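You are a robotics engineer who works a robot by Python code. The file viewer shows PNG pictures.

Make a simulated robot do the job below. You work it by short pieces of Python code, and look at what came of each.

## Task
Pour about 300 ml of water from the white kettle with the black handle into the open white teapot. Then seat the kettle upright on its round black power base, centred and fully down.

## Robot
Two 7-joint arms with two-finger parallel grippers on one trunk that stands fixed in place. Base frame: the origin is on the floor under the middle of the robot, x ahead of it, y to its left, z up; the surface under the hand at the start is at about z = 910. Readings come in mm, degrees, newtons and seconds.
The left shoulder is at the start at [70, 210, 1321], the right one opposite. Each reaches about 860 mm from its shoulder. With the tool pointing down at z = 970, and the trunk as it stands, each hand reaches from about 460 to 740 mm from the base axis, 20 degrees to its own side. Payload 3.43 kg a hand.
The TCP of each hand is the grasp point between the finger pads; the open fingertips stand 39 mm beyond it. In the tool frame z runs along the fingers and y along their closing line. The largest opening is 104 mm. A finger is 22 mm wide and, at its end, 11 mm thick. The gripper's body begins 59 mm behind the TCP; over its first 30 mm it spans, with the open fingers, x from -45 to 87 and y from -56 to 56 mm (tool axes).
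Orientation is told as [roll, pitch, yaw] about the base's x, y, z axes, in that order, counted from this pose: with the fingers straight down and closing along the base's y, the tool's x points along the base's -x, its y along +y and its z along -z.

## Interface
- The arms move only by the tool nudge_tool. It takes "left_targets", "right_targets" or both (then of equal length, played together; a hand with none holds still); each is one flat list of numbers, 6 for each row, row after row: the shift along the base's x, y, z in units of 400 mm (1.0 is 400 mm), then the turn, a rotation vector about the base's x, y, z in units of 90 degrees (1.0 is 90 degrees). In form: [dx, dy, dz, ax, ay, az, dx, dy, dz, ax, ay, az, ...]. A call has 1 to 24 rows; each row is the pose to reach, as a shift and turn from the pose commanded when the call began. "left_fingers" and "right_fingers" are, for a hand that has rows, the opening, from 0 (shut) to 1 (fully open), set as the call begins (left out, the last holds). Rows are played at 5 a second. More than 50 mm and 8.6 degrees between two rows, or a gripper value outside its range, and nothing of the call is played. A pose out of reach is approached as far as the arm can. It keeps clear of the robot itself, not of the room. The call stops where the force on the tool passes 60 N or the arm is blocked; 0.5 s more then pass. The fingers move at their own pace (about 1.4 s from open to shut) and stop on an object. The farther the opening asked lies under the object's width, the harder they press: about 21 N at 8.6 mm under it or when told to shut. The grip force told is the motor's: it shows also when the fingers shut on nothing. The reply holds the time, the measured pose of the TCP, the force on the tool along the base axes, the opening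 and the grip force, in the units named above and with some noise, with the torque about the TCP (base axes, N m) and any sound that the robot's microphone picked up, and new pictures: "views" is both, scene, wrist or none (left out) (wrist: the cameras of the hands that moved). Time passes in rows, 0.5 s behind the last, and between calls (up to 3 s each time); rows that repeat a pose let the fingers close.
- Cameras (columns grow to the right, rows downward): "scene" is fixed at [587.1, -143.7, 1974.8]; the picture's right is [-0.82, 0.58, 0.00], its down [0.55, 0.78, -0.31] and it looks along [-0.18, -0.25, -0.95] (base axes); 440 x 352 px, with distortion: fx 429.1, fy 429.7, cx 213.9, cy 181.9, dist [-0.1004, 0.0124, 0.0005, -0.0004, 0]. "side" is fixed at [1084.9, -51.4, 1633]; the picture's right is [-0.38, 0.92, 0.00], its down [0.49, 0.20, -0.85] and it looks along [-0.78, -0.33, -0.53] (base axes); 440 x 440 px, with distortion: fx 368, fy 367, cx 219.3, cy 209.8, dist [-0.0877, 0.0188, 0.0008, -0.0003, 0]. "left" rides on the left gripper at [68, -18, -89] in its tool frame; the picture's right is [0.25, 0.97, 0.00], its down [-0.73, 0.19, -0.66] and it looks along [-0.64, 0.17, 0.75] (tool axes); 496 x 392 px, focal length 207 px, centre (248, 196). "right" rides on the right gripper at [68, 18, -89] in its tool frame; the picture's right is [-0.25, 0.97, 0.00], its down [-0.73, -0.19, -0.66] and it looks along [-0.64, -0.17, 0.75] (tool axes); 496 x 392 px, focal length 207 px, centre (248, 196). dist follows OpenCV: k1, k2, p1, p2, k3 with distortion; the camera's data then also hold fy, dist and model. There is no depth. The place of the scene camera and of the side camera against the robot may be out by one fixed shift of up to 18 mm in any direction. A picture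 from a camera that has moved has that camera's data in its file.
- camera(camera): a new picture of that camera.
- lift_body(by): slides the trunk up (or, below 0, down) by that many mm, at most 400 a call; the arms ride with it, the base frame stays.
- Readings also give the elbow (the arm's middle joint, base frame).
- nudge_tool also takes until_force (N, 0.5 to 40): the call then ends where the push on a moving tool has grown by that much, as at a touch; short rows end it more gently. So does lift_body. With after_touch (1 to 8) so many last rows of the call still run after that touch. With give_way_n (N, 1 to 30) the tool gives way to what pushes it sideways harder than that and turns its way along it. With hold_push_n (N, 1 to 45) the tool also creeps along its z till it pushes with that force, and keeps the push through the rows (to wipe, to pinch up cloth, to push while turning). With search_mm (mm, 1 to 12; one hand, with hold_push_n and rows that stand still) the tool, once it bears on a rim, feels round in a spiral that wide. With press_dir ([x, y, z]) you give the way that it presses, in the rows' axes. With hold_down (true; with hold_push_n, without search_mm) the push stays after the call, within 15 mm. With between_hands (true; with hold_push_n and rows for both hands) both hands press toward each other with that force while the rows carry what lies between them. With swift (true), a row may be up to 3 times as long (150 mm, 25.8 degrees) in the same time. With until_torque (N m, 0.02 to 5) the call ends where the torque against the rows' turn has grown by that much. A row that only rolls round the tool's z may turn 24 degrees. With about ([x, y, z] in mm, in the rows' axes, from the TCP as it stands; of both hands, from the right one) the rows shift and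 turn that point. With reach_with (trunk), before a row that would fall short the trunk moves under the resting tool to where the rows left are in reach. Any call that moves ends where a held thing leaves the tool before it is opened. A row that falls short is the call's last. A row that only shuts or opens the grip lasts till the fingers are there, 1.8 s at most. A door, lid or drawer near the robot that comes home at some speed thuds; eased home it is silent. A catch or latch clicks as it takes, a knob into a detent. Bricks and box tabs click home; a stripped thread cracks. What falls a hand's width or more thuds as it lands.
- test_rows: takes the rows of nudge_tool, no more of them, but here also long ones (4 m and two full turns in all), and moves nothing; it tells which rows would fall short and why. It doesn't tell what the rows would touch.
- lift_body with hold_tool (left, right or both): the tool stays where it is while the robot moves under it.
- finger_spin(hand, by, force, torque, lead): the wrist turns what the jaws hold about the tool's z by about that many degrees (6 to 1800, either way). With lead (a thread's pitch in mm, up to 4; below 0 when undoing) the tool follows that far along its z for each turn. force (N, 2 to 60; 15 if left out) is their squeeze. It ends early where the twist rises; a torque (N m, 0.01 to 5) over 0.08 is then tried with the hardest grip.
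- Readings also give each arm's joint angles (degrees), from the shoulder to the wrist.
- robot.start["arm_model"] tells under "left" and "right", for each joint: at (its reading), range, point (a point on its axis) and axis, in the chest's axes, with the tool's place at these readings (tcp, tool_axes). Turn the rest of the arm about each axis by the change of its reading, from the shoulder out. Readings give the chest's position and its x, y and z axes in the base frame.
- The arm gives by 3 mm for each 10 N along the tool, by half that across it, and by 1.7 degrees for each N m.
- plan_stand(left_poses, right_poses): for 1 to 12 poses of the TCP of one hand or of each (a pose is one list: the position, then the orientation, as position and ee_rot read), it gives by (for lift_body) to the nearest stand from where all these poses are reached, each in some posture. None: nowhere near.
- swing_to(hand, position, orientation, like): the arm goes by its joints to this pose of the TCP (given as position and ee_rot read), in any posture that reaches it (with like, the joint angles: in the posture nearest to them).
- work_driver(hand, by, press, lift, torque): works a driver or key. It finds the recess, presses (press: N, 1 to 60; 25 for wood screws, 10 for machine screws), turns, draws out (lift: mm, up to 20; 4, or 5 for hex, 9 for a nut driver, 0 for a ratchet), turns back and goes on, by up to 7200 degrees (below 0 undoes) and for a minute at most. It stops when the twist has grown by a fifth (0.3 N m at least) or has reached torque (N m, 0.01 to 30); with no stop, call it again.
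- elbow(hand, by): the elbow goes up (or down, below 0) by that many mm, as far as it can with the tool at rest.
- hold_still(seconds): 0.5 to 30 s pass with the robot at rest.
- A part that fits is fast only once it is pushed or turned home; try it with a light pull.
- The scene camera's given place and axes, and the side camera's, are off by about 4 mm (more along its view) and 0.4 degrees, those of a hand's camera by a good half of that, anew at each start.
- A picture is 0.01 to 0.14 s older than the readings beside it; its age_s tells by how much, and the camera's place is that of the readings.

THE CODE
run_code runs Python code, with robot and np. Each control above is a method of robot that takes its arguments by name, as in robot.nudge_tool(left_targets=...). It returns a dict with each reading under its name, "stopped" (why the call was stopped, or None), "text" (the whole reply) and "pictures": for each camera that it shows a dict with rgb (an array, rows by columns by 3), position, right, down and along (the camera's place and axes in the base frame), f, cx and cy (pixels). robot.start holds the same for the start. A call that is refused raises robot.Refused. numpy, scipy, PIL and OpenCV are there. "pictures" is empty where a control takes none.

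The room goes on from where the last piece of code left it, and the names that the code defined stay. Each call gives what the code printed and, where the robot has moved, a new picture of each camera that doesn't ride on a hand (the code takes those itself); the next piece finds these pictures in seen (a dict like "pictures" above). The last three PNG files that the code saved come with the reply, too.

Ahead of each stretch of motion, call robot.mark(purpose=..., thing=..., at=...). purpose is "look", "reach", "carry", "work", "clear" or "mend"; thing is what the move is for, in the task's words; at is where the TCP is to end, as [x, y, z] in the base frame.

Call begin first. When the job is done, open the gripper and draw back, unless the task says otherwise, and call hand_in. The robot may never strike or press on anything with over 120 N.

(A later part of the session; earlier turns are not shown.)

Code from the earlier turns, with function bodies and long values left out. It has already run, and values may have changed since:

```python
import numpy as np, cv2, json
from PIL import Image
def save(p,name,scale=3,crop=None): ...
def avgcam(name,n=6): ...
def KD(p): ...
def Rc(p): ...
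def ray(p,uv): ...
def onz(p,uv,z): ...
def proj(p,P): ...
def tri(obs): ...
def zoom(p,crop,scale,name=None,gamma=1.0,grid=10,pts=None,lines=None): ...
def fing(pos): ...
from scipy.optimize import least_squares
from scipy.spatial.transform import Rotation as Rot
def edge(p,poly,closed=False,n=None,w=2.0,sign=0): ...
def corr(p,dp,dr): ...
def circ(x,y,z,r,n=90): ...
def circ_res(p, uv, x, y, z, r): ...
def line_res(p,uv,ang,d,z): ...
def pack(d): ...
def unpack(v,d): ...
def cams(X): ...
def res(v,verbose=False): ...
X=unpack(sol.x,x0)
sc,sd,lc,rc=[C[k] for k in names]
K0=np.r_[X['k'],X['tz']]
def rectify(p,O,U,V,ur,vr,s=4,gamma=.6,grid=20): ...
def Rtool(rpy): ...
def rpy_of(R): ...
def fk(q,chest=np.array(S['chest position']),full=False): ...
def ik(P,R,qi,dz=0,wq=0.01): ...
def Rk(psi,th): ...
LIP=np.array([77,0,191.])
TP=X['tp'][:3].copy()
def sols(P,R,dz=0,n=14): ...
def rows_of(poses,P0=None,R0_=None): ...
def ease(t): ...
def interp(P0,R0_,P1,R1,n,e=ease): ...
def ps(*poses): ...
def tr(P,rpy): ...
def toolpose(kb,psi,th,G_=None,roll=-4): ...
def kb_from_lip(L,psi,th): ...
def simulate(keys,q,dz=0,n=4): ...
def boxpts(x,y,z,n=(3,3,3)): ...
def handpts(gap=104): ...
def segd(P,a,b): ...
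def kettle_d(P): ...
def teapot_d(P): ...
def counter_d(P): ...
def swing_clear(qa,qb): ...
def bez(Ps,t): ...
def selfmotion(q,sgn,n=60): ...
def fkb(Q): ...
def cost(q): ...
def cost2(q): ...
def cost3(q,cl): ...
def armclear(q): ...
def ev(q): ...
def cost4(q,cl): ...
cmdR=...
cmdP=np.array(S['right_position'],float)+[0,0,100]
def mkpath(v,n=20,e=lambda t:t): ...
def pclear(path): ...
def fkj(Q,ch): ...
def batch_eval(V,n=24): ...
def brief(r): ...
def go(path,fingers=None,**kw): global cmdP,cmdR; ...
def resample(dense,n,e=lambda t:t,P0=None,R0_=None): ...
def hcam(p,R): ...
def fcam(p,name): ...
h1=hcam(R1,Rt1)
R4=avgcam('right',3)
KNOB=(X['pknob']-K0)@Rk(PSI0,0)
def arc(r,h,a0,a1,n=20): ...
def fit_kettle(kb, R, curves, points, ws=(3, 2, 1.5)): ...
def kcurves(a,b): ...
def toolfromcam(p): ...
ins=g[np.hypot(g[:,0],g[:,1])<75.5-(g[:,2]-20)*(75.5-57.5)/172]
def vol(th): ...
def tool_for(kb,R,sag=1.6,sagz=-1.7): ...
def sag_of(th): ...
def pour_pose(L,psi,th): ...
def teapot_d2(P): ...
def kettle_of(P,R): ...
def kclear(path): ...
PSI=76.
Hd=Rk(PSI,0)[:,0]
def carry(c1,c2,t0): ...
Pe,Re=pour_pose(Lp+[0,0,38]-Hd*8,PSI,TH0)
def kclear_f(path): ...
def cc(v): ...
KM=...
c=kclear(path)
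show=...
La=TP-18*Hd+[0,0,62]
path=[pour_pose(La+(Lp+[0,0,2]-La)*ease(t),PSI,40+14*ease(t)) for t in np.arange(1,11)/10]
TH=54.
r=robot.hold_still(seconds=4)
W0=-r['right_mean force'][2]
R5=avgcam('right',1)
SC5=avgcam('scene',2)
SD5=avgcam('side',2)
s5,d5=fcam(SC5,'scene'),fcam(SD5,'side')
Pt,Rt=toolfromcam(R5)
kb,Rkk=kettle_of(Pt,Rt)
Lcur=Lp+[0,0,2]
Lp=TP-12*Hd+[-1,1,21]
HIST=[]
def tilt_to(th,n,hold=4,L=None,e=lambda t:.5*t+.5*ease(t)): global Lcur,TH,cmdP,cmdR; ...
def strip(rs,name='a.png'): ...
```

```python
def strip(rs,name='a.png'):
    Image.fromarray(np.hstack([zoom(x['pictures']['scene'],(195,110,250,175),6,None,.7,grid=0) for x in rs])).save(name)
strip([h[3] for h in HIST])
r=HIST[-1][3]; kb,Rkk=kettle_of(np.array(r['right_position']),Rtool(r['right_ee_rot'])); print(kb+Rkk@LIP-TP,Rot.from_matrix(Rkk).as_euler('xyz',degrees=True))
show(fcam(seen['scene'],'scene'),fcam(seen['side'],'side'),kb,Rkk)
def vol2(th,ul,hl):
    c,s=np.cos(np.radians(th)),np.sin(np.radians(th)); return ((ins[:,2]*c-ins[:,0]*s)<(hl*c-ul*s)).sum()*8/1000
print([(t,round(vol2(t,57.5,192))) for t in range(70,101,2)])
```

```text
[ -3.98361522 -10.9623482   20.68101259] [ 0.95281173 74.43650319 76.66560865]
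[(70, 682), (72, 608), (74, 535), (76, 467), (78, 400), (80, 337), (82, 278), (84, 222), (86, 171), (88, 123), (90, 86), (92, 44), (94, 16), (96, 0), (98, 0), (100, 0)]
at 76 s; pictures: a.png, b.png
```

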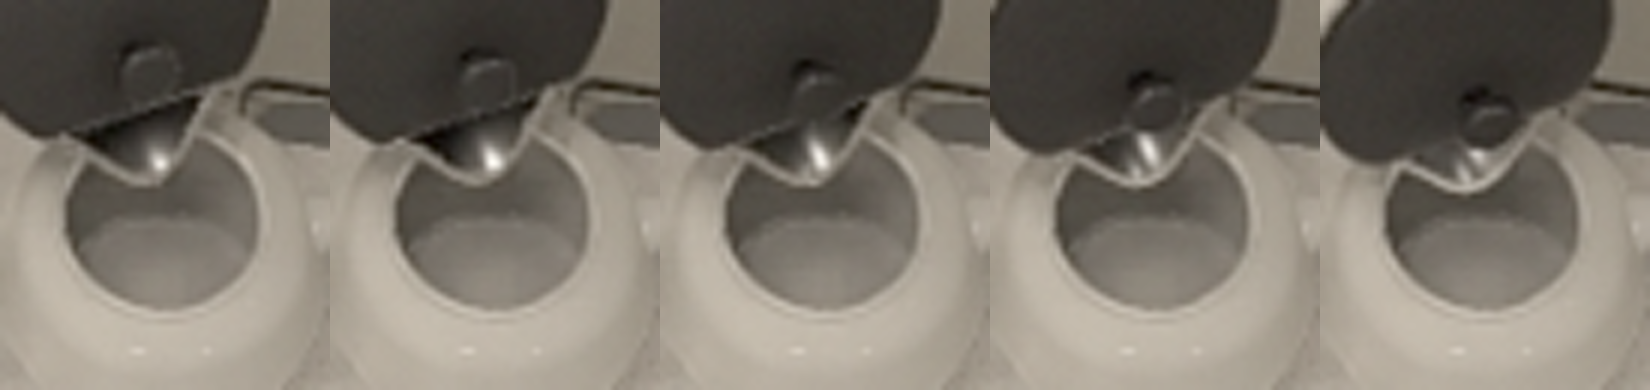

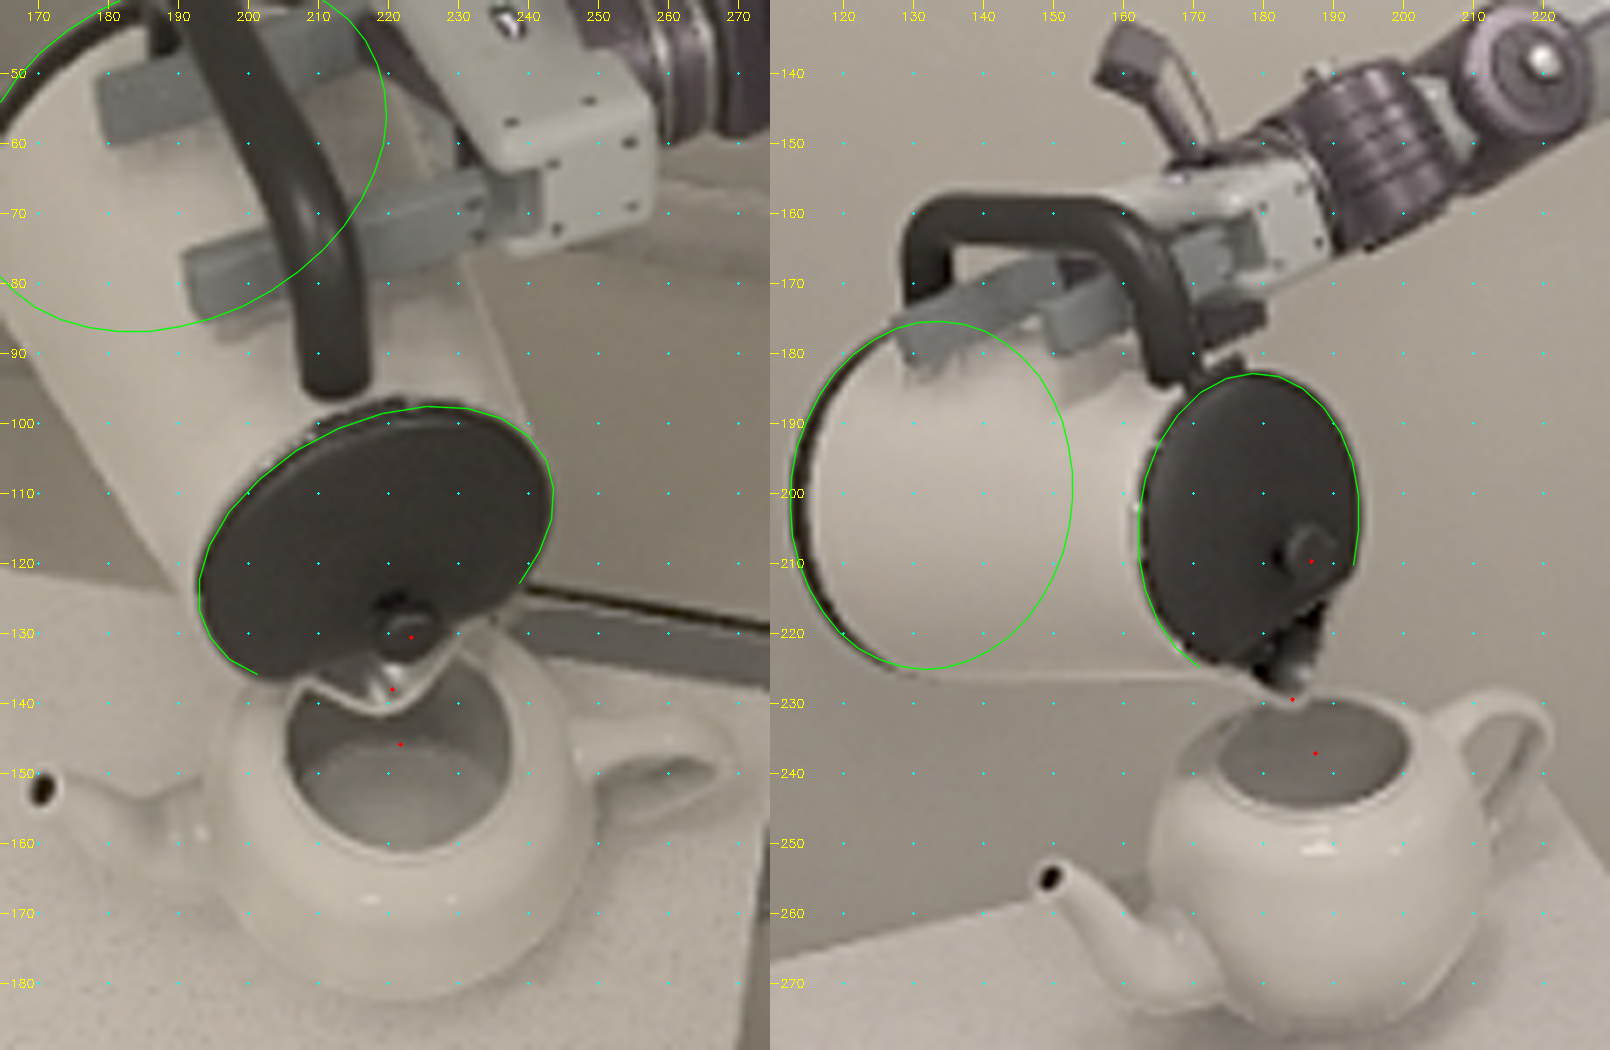

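```python
n0=len(HIST)
for th in (79,82.5,86):
    ml=tilt_to(th,8,hold=5)
    if ml>35: break
d=robot.camera(camera='side')['pictures']['side']
r=robot.hold_still(seconds=2.5); print(r['time'],r['right_mean force'],(W0+r['right_mean force'][2])/9.81*1000)
strip([h[3] for h in HIST[n0-1:]])
zoom(d,(150,190,225,265),8,'b.png',.7,grid=0)
print(HIST[-1][3]['text'][-600:])
```

```text
80.5 79 28 [-94.7, 74.5, 71.5] [0.27, -0.07, -0.02] 82.3 []
83.7 82.5 97 [-96.8, 77.7, 69.3] [0.29, -0.08, -0.01] 82.3 []
87.3 [0.03, 0.06, -11.39] 152.9051987767584
8.2]
left_elbow: [227.5, 216.3, 1742.5]
right_position: [307.9, -574.3, 1199.0]
right_ee_rot: [-96.8, 77.7, 69.3]
right_ft_force: [0.5, 0.9, -11.4]
right_mean force: [0.09, 0.02, -11.94]
right_wrist_torque: [0.29, -0.08, -0.01]
right_finger_gap: 82.3
right_gripper_force: 0.0
right_joint angles: [-53.0, 28.1, 48.6, 119.2, -1.9, 6.6, -116.2]
right_elbow: [-161.6, -395.8, 1224.3]
right joints allow a turn about the tool's z of: [300.0, -60.0]
trunk travel left (down, up): [-916.0, 24.0]
chest position: [3.2, -4.5, 1419.7]
chest axes: [[1.0, 0.0, -0.002], [0.0, 1.0, 0.0033], [0.002, -0.0033, 1.0]]
at 88 s; pictures: scene, side, a.png, b.png
```

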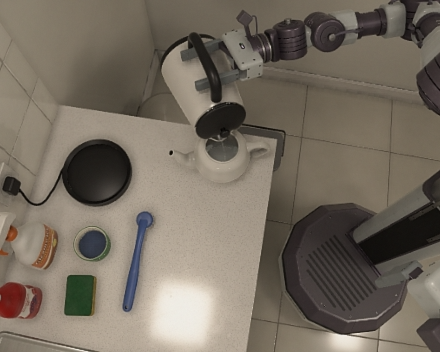

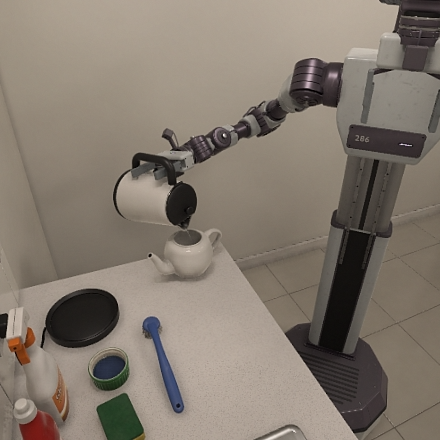

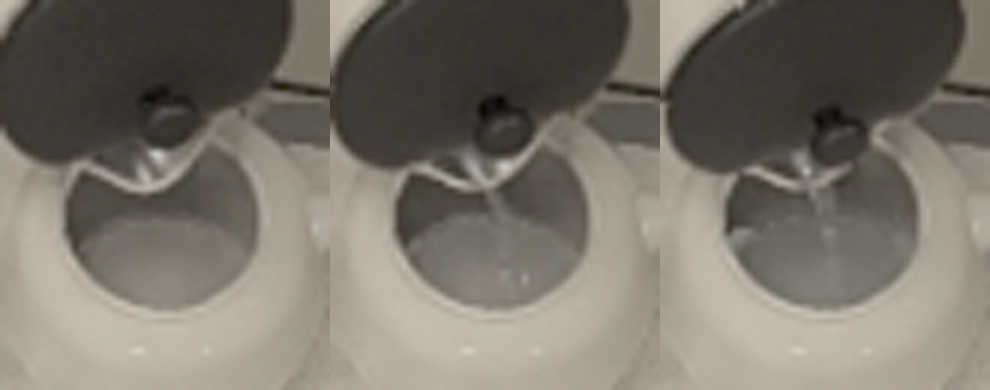

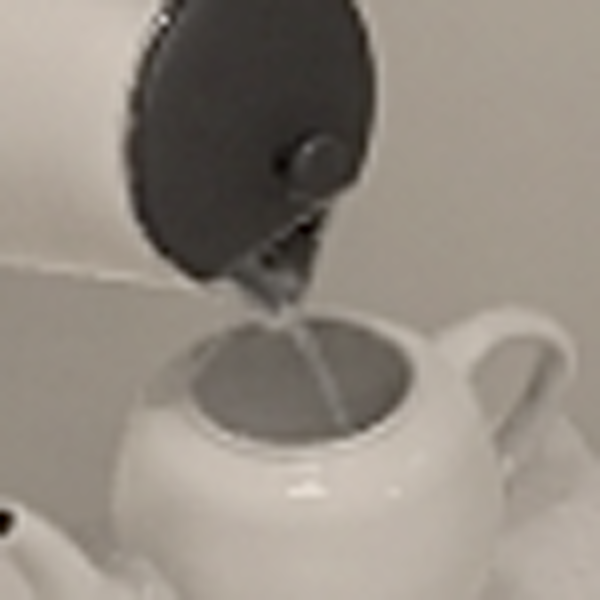

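```python
ths=np.arange(66,97,2.); vs=np.array([vol2(t,57.5,192) for t in ths]); pv=np.polyfit(ths,vs,3)
TT=[(72.4,71),(74.1,75),(77.6,75),(79.2,79),(80.8,79),(82.4,82.5)]
OBS=[(80.0,28,20),(83.2,97,20),(86.05,153,9)]
def model(v,tend):
    t=np.arange(72,tend+.1,.1); cap=np.polyval(pv,np.interp(t,*np.array(TT).T)); V=0; out=[]
    for c in cap:
        V+=.1*np.exp(v[1])*max(0,v[0]-V-c)**1.5; out.append(V)
    return t,np.array(out)
def est(tq):
    o=np.array(OBS)
    s=least_squares(lambda v:np.r_[(np.interp(o[:,0],*model(v,tq))-o[:,1])/o[:,2],(v[0]-470)/30,(v[1]-np.log(.035))/.7],[470,np.log(.035)])
    t,V=model(s.x,tq); return V[-1],(V[-1]-V[-2])*10,s.x
def step(th,n):
    th0=TH; ml=tilt_to(th,n,hold=4); t=HIST[-1][0]
    TT.extend([(t-1.1-n*.2,th0),(t-1.1,th)]); OBS.append((t-.5,ml,22)); return t
t=step(87.5,6)
for i in range(14):
    V,Q,v=est(t+.7); print('  est',round(t,1),round(V),round(Q,1),v.round(2))
    if V>297-Q*.4: break
    if Q<4 and V<290 and TH<92: t=step(TH+1.5,2); continue
    dur=float(np.clip((299-V)/max(Q,1),.6,2.0))
    r=robot.hold_still(seconds=dur); t=r['time']; ml=(W0+r['right_mean force'][2])/9.81*1000
    OBS.append((t-dur/2,ml,15/np.sqrt(dur))); print(t,round(ml))
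tilt_to(66,8,hold=0,L=Lp+[0,0,4])
r=robot.hold_still(seconds=5); W1=-r['right_mean force'][2]; print(r['time'],r['right_mean force'],r['left_mean force'],'poured',(W0-W1)/9.81*1000)
strip([h[3] for h in HIST[-3:]])
```

```text
93.5 87.5 206 [-101.5, 83.0, 64.5] [0.36, -0.06, 0.02] 82.8 []
  est 93.5 251 18.4 [462.67  -3.62]
96.1 263
  est 96.1 282 8.2 [462.21  -3.63]
98.5 268
  est 98.5 290 3.9 [449.71  -3.46]
100.1 89.0 256 [-106.7, 84.2, 59.3] [0.37, -0.05, 0.01] 82.8 []
  est 100.1 305 7.2 [441.38  -3.31]
102.7 66 284 [-92.7, 61.6, 73.4] [0.06, 0.01, -0.01] 82.8 []
108.2 [-0.03, -0.05, -10.04] [0.02, -0.13, -0.04] poured 290.5198776758411
at 109 s; pictures: scene, side, a.png
```

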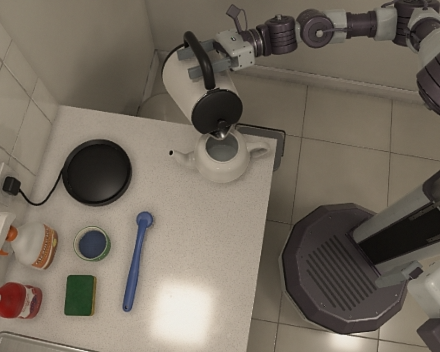

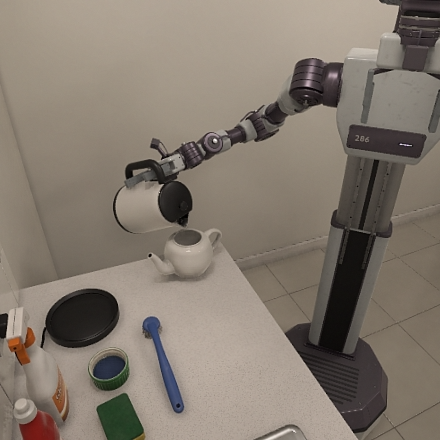

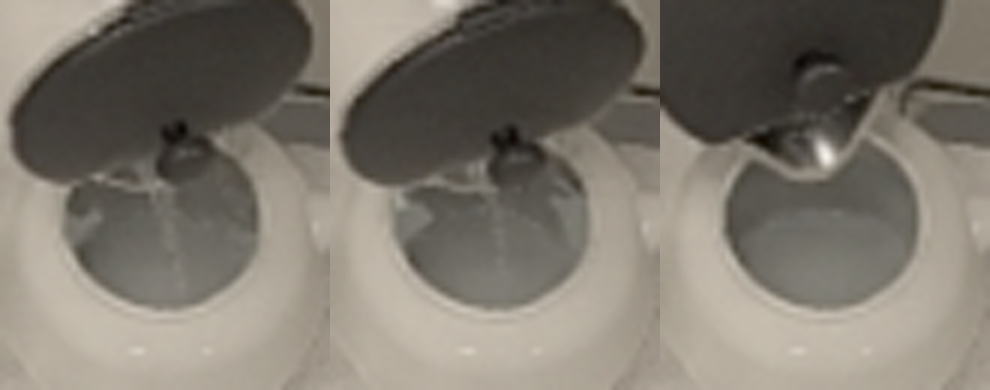

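```python
e1=edge(sc,[(67.3,172),(70,160),(78,150),(88,145),(100,143.5),(110,145.5)],w=1.5)
e2=edge(sd,[(50.3,320),(54,309.5),(63,301),(75,295),(89,292.5),(100,293.5)],w=1.5)
s=least_squares(lambda v:np.r_[circ_res(sc,e1,*X['base'][:2],*v),circ_res(sd,e2,*X['base'][:2],*v)],[925,80.],loss='soft_l1',f_scale=.3); print('floor z,r',s.x,s.fun.std())
Image.fromarray(np.hstack([rectify(p,np.r_[X['base'][:2],s.x[0]],np.array([1.,0,0]),np.array([0,1.,0]),(-110,110),(-110,110),s=4,gamma=.45) for p in (sc,sd)])).save('a.png')
R6=avgcam('right',2)
Image.fromarray(np.hstack([cv2.resize(R6['rgb'],None,fx=2,fy=2),cv2.resize(np.dstack([R6['rgb'][...,1],R4['rgb'][...,1],R4['rgb'][...,1]]),None,fx=2,fy=2)])).save('b.png')
B=np.r_[X['base'][:2],925.]
def sag2(th): return np.interp(th,[0,30,50,66],[1.3,0.85,0.3,-0.1])
Ph,Rh=tool_for(B+[0,0,125],Rk(PSI,0),1.3,-1.4); print(cmdP,Ph)
def carry2(c1,c2,t1,n=22):
    return [(bez([cmdP,cmdP+c1,Ph+c2,Ph],ease(t)),tool_for(np.zeros(3),Rk(PSI,th),sag2(th))[1]) for t in np.arange(1,n+1)/n for th in [65.6*(1-ease(min(1,t/t1)))]]
for c1,c2,t1 in [([20,-80,20],[-100,0,20],1),([40,-70,30],[-100,0,20],1),([30,-90,20],[-100,0,20],.9)]:
    print(kclear(carry2(c1,c2,t1)))
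```

```text
floor z,r [926.4745072   78.65500115] 0.18475963249811103
[ 300.00362846 -609.71885285 1171.37783933] [ 599.0871377  -710.70174165 1161.15975835]
[ 25.  28.  33.  39.  46.  53.  61.  67.  67.  62.  59.  56.  58.  61.
  69.  77.  87.  97. 105. 111. 116. 117.]
[ 25.  28.  33.  39.  47.  53.  62.  66.  62.  58.  56.  55.  57.  61.
  69.  78.  87.  97. 105. 112. 116. 117.]
[ 25.  28.  33.  40.  48.  55.  63.  69.  64.  60.  54.  50.  50.  55.
  63.  74.  86.  96. 105. 111. 116. 117.]
at 111 s; pictures: a.png, b.png
```

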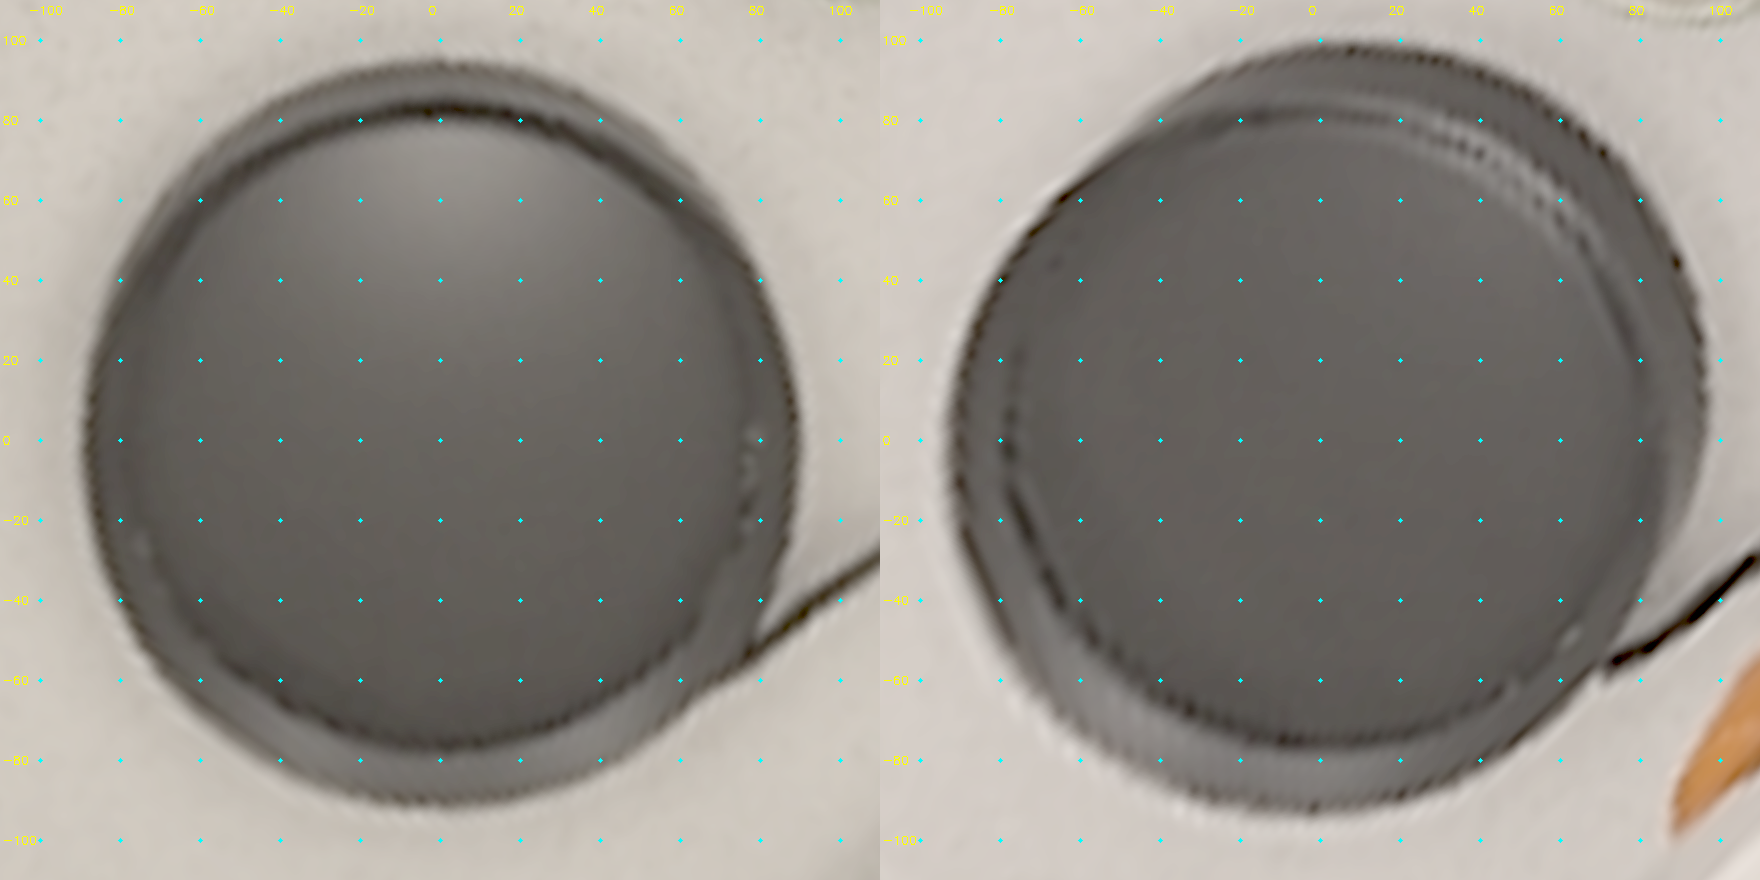

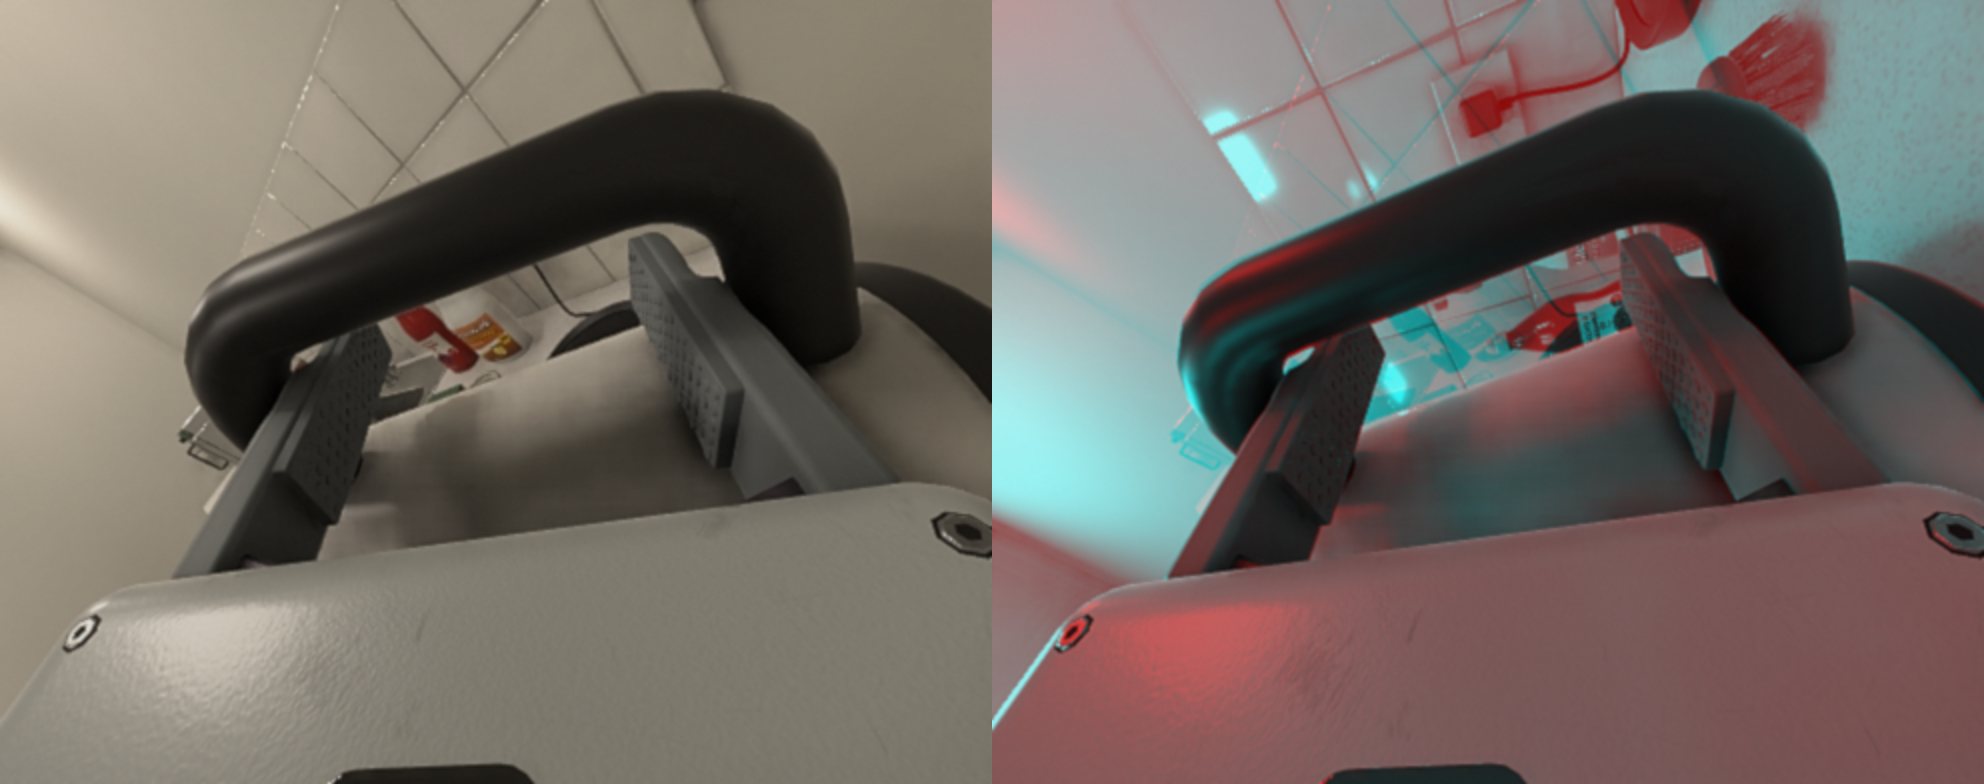

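```python
path=carry2([40,-60,20],[-100,0,15],1,n=20); print(kclear(path))
robot.mark(purpose='carry',thing='kettle to its power base',at=tool_for(B,Rk(PSI,0))[0].round().tolist())
r=go(path)
if r['stopped'] is None:
    r=robot.lift_body(by=-100); brief(r); cmdP=cmdP+[0,0,-100]
R7=avgcam('right',2); save(R7,'a.png',2)
SC7=avgcam('scene',3); SD7=avgcam('side',3); s7,d7=fcam(SC7,'scene'),fcam(SD7,'side')
Pt,Rt=toolfromcam(R7); kb,Rkk=kettle_of(Pt,Rt); print(Pt-cmdP,kb-B,Rot.from_matrix(Rkk).as_euler('xyz',degrees=True))
show(s7,d7,kb,Rkk,cs=(25,70,145,220),cd=(15,205,135,355))
```

```text
[ 25.  28.  32.  38.  45.  52.  59.  58.  52.  50.  50.  54.  61.  71.
  82.  93. 103. 110. 115. 117.]
t 116.4 stop None P [598.5, -712.6, 1157.9] rot [-89.8, -4.2, 74.5] F [1.0, 0.7, -10.2] T [-0.67, 0.16, 0.01] gap 82.8 0.1 q [17.7, 46.2, 19.9, 51.9, -20.1, 12.6, -55.3] el [170.5, -471.9, 1201.4]
t 118.6 stop None P [597.6, -711.9, 1059.0] rot [-89.8, -4.1, 74.5] F [0.1, 0.7, -10.3] T [-0.67, 0.17, -0.03] gap 82.8 0.0 q [18.1, 45.6, 21.6, 51.7, -21.7, 12.1, -57.1] el [172.0, -471.5, 1102.0]
[-2.3116568  -1.63658639 -3.21445818] [-2.87015884 -1.06913489 23.53433866] [ 0.25232929 -0.21901055 76.12459478]
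at 124 s; pictures: scene, side, a.png, b.png
```

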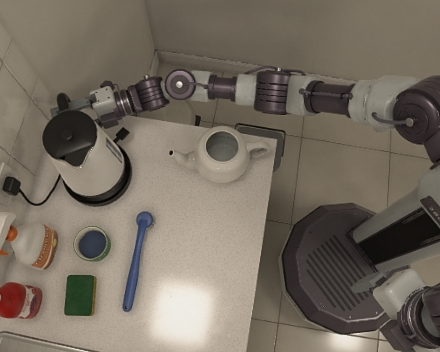

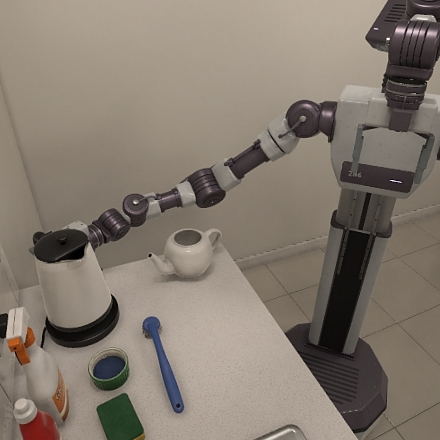

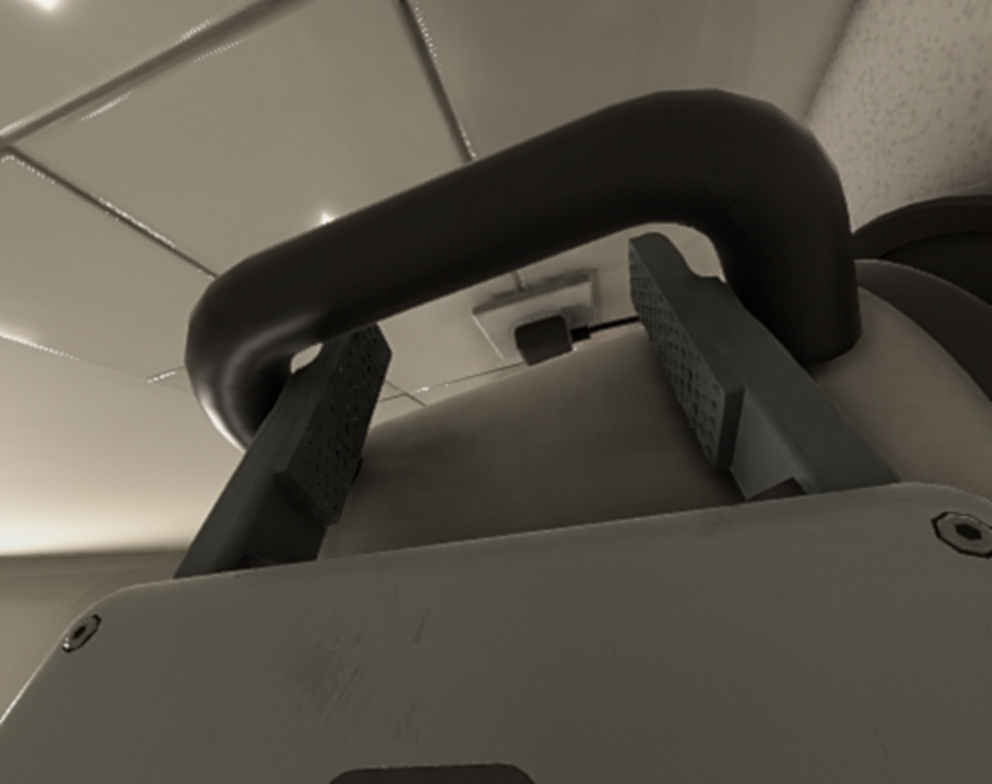

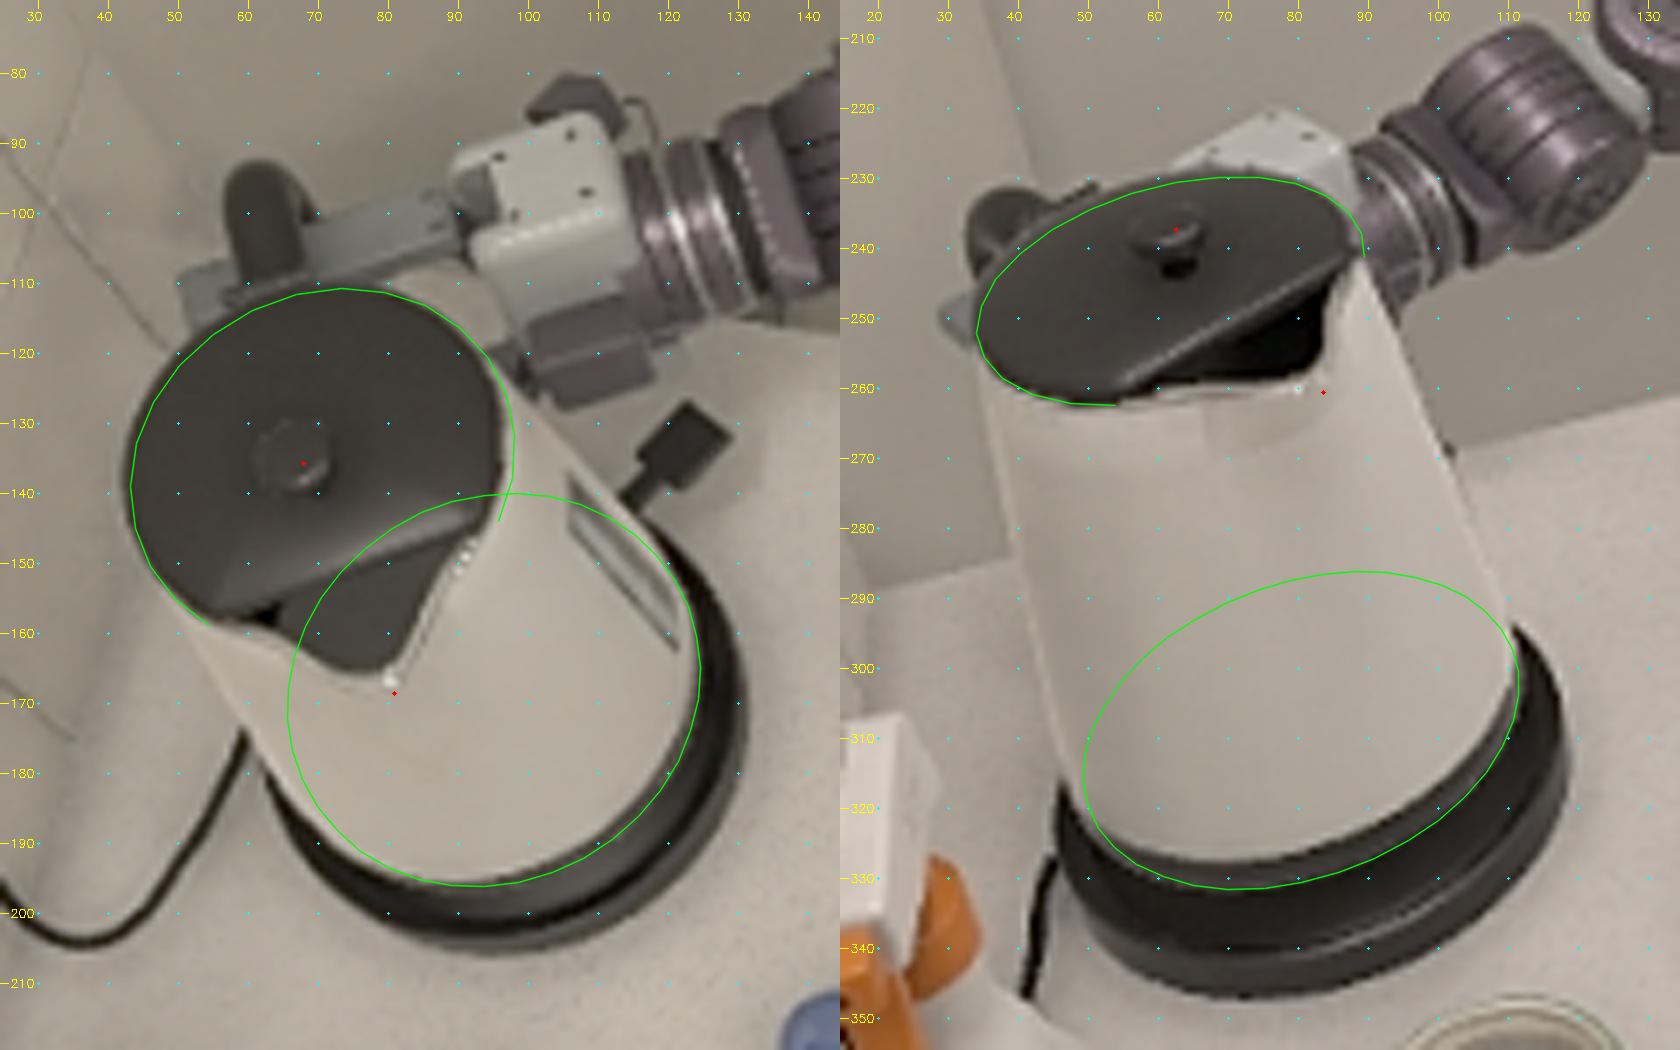

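```python
ea=edge(sd,[(192,353),(197,360),(205,365),(213,367.3),(222,368),(233,366.5),(242,362.5),(249,356)],w=1.5,sign=1)
eb=edge(h1,[(362,100),(375,114),(387,136),(396,160),(400,177)],w=3)
s=least_squares(lambda v:np.r_[circ_res(sd,ea,*K0[:2],*v),circ_res(h1,eb,*K0[:2],*v)*.4],[926,78.]); RH,RR=s.x[0]-K0[2],s.x[1]; print('ring',RH,RR,s.fun.std(),len(ea),len(eb))
cur=[(s7,arc(59.5,197,55,150),1),(s7,arc(59.5,197,225,305),1),(d7,arc(59.5,197,250,310,12),1),(d7,arc(59.5,197,70,140,10),1),(d7,arc(RR,RH,-95,45),-1),(s7,arc(RR,RH,-55,85),-1)]
kb7,Rk7=fit_kettle(kb+[2,0,0],Rkk,cur,[(s7,KNOB,(66.2,134.8)),(d7,KNOB,(61.3,236.7))],ws=(2,1.5,1.2))
print('vision offset',kb7-B)
h7=hcam(R7,Rt)
zoom(h7,(410,80,496,220),8,'a.png',.4,lines=[circ(*B[:2],932,89.4),circ(*B[:2],927,78.7),kb7+arc(RR,RH,0,360,90)@Rk7.T,kb7+arc(76.3,0,0,360,90)@Rk7.T])
show(s7,d7,kb7,Rk7,cs=(25,70,145,220),cd=(15,205,135,355))
```

```text
ring 14.493206640530502 77.2608459179734 0.20812464861808283 21 29
kettle [ 618.6 -623.2  950.8] [ 0.4  -1.13 73.29] rms 0.22 [20, 20, 11, 9, 19, 20]
vision offset [-1.25336311  0.28715938 25.81849392]
at 124 s; pictures: a.png, b.png
```

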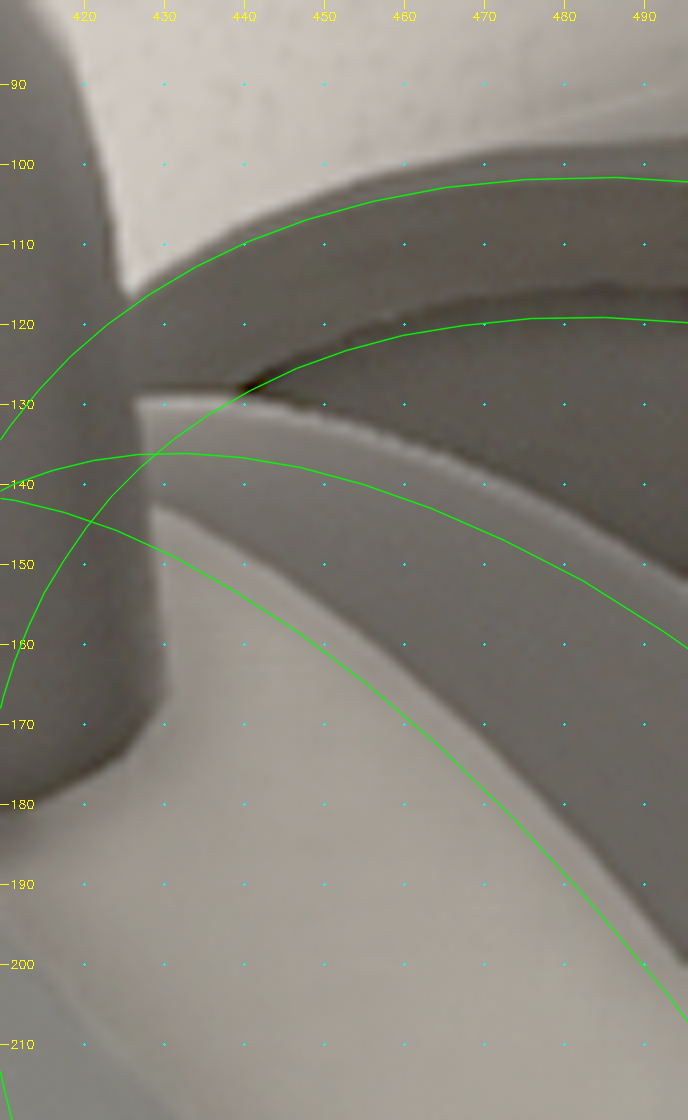

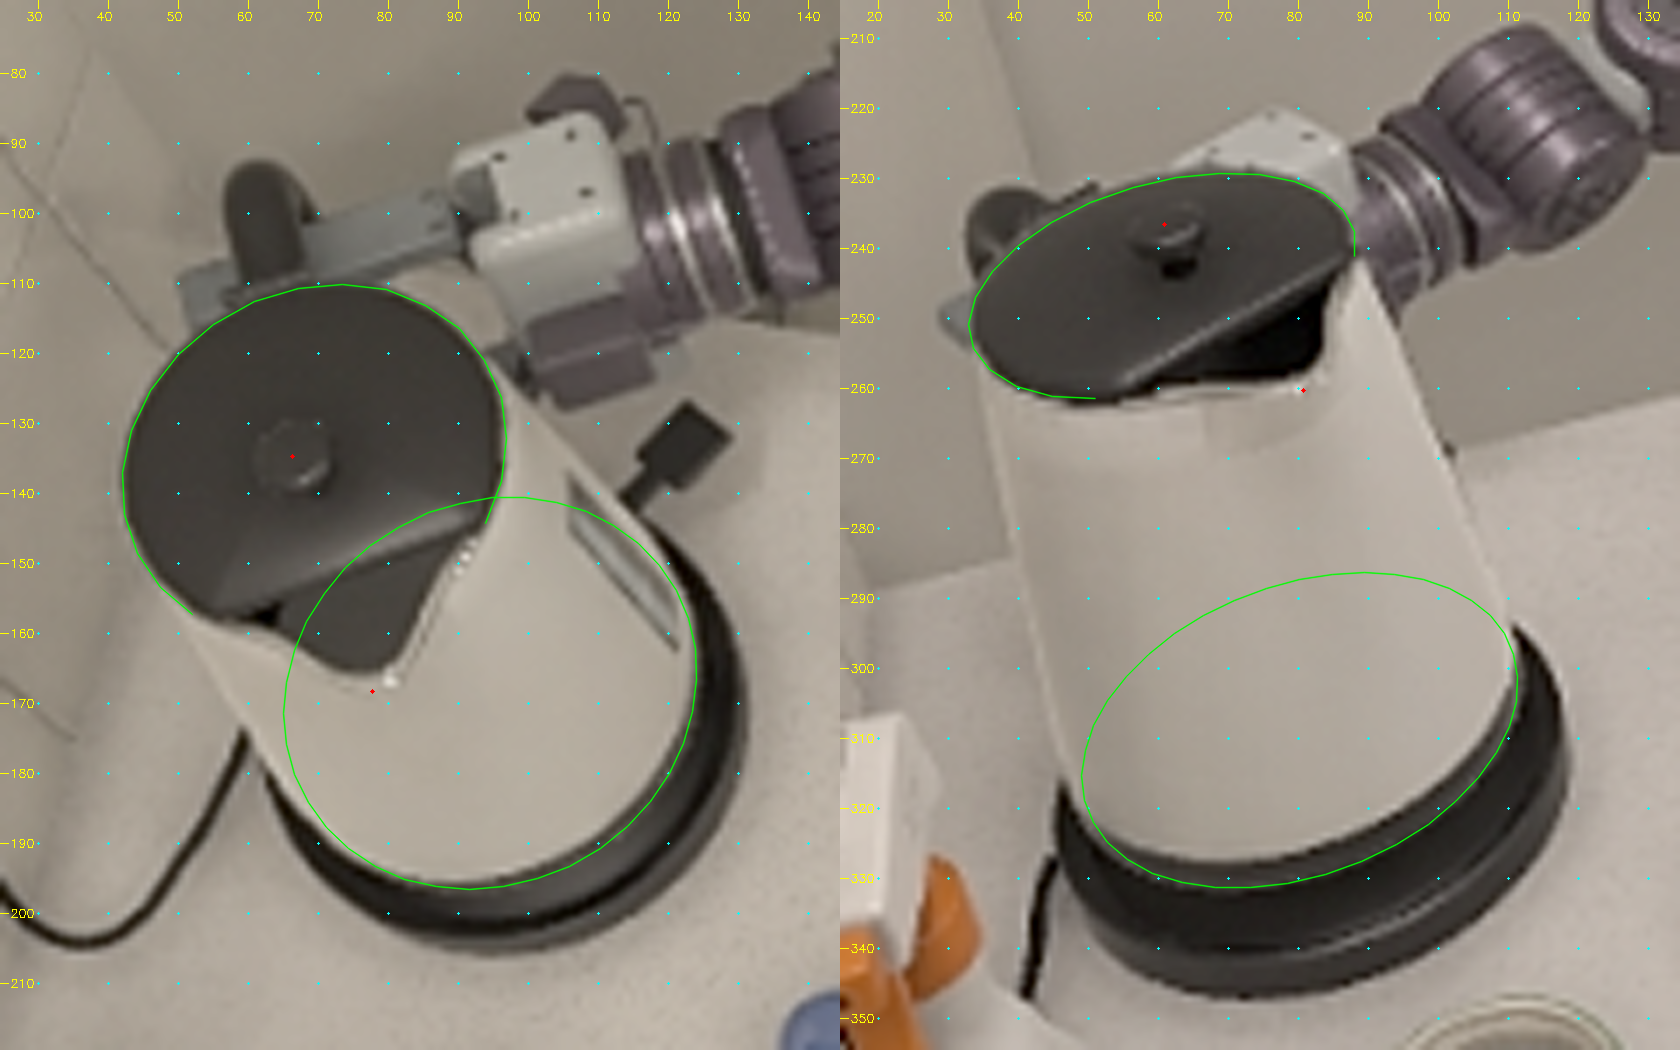

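```python
Wk=Rk(PSI,0)[:,1]; dR=Rot.from_rotvec(np.radians(1.1)*Wk).as_matrix(); piv=kb.copy()
Pa=piv+dR@(cmdP-piv)+[2.0,0.7,-13]; Ra=dR@cmdR
path=interp(cmdP,cmdR,Pa,Ra,3,e=lambda t:t)+[(Pa-[0,0,2.0*i],Ra) for i in range(1,9)]
r=go(path,until_force=6); print(r['text'][:300])
R8=avgcam('right',2); save(R8,'a.png',2)
SC8=avgcam('scene',3); SD8=avgcam('side',3); s8,d8=fcam(SC8,'scene'),fcam(SD8,'side')
Pt,Rt=toolfromcam(R8); kb,Rkk=kettle_of(Pt,Rt); print(Pt,kb-B,Rot.from_matrix(Rkk).as_euler('xyz',degrees=True))
def curs(s7,d7): return [(s7,arc(59.5,197,55,150),1),(s7,arc(59.5,197,225,305),1),(d7,arc(59.5,197,250,310,12),1),(d7,arc(59.5,197,70,140,10),1),(d7,arc(RR,RH,-95,45),-1),(s7,arc(RR,RH,-55,85),-1)]
kb8,Rk8=fit_kettle(kb+[1.5,1.3,2],Rk(75,-.5),curs(s8,d8),[],ws=(2,1.5,1.2)); print(kb8-B)
show(s8,d8,kb8,Rk8,cs=(25,70,145,220),cd=(15,205,135,355),ov=False)
zoom(hcam(R8,Rt),(410,80,496,220),7,'c.png',.4)
```

```text
t 128.5 stop None P [600.2, -709.8, 1035.4] rot [-90.0, -3.1, 74.5] F [1.8, -1.5, 2.7] T [-0.33, 0.34, 0.01] gap 82.8 0.0 q [20.6, 45.0, 18.4, 45.0, -20.3, 17.1, -59.8] el [185.6, -467.3, 1103.6]
time: 128.5
left_position: [377.9, -1.4, 1365.8]
left_ee_rot: [0.1, 0.0, 0.1]
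left_ft_force: [-0.8, -0.4, 0.6]
left_wrist_torque: [0.08, 0.02, -0.02]
left_finger_gap: 103.9
left_gripper_force: 0.1
left_joint angles: [156.2, 6.1, -114.2, 103.4, -55.1, 60.1, -167.7]
left_elbow: [226.2, 219.3, 1639.6]

[ 598.99162198 -709.56319354 1034.96102517] [-0.94427564 -0.06802141 -0.90226458] [ 0.18556145  0.71325442 76.11437521]
kettle [ 620.9 -622.3  926.6] [ 0.1  -0.39 73.08] rms 0.19 [20, 20, 12, 10, 20, 20]
[1.08540295 1.20144804 1.55674943]
at 133 s; pictures: scene, side, a.png, b.png, c.png
```

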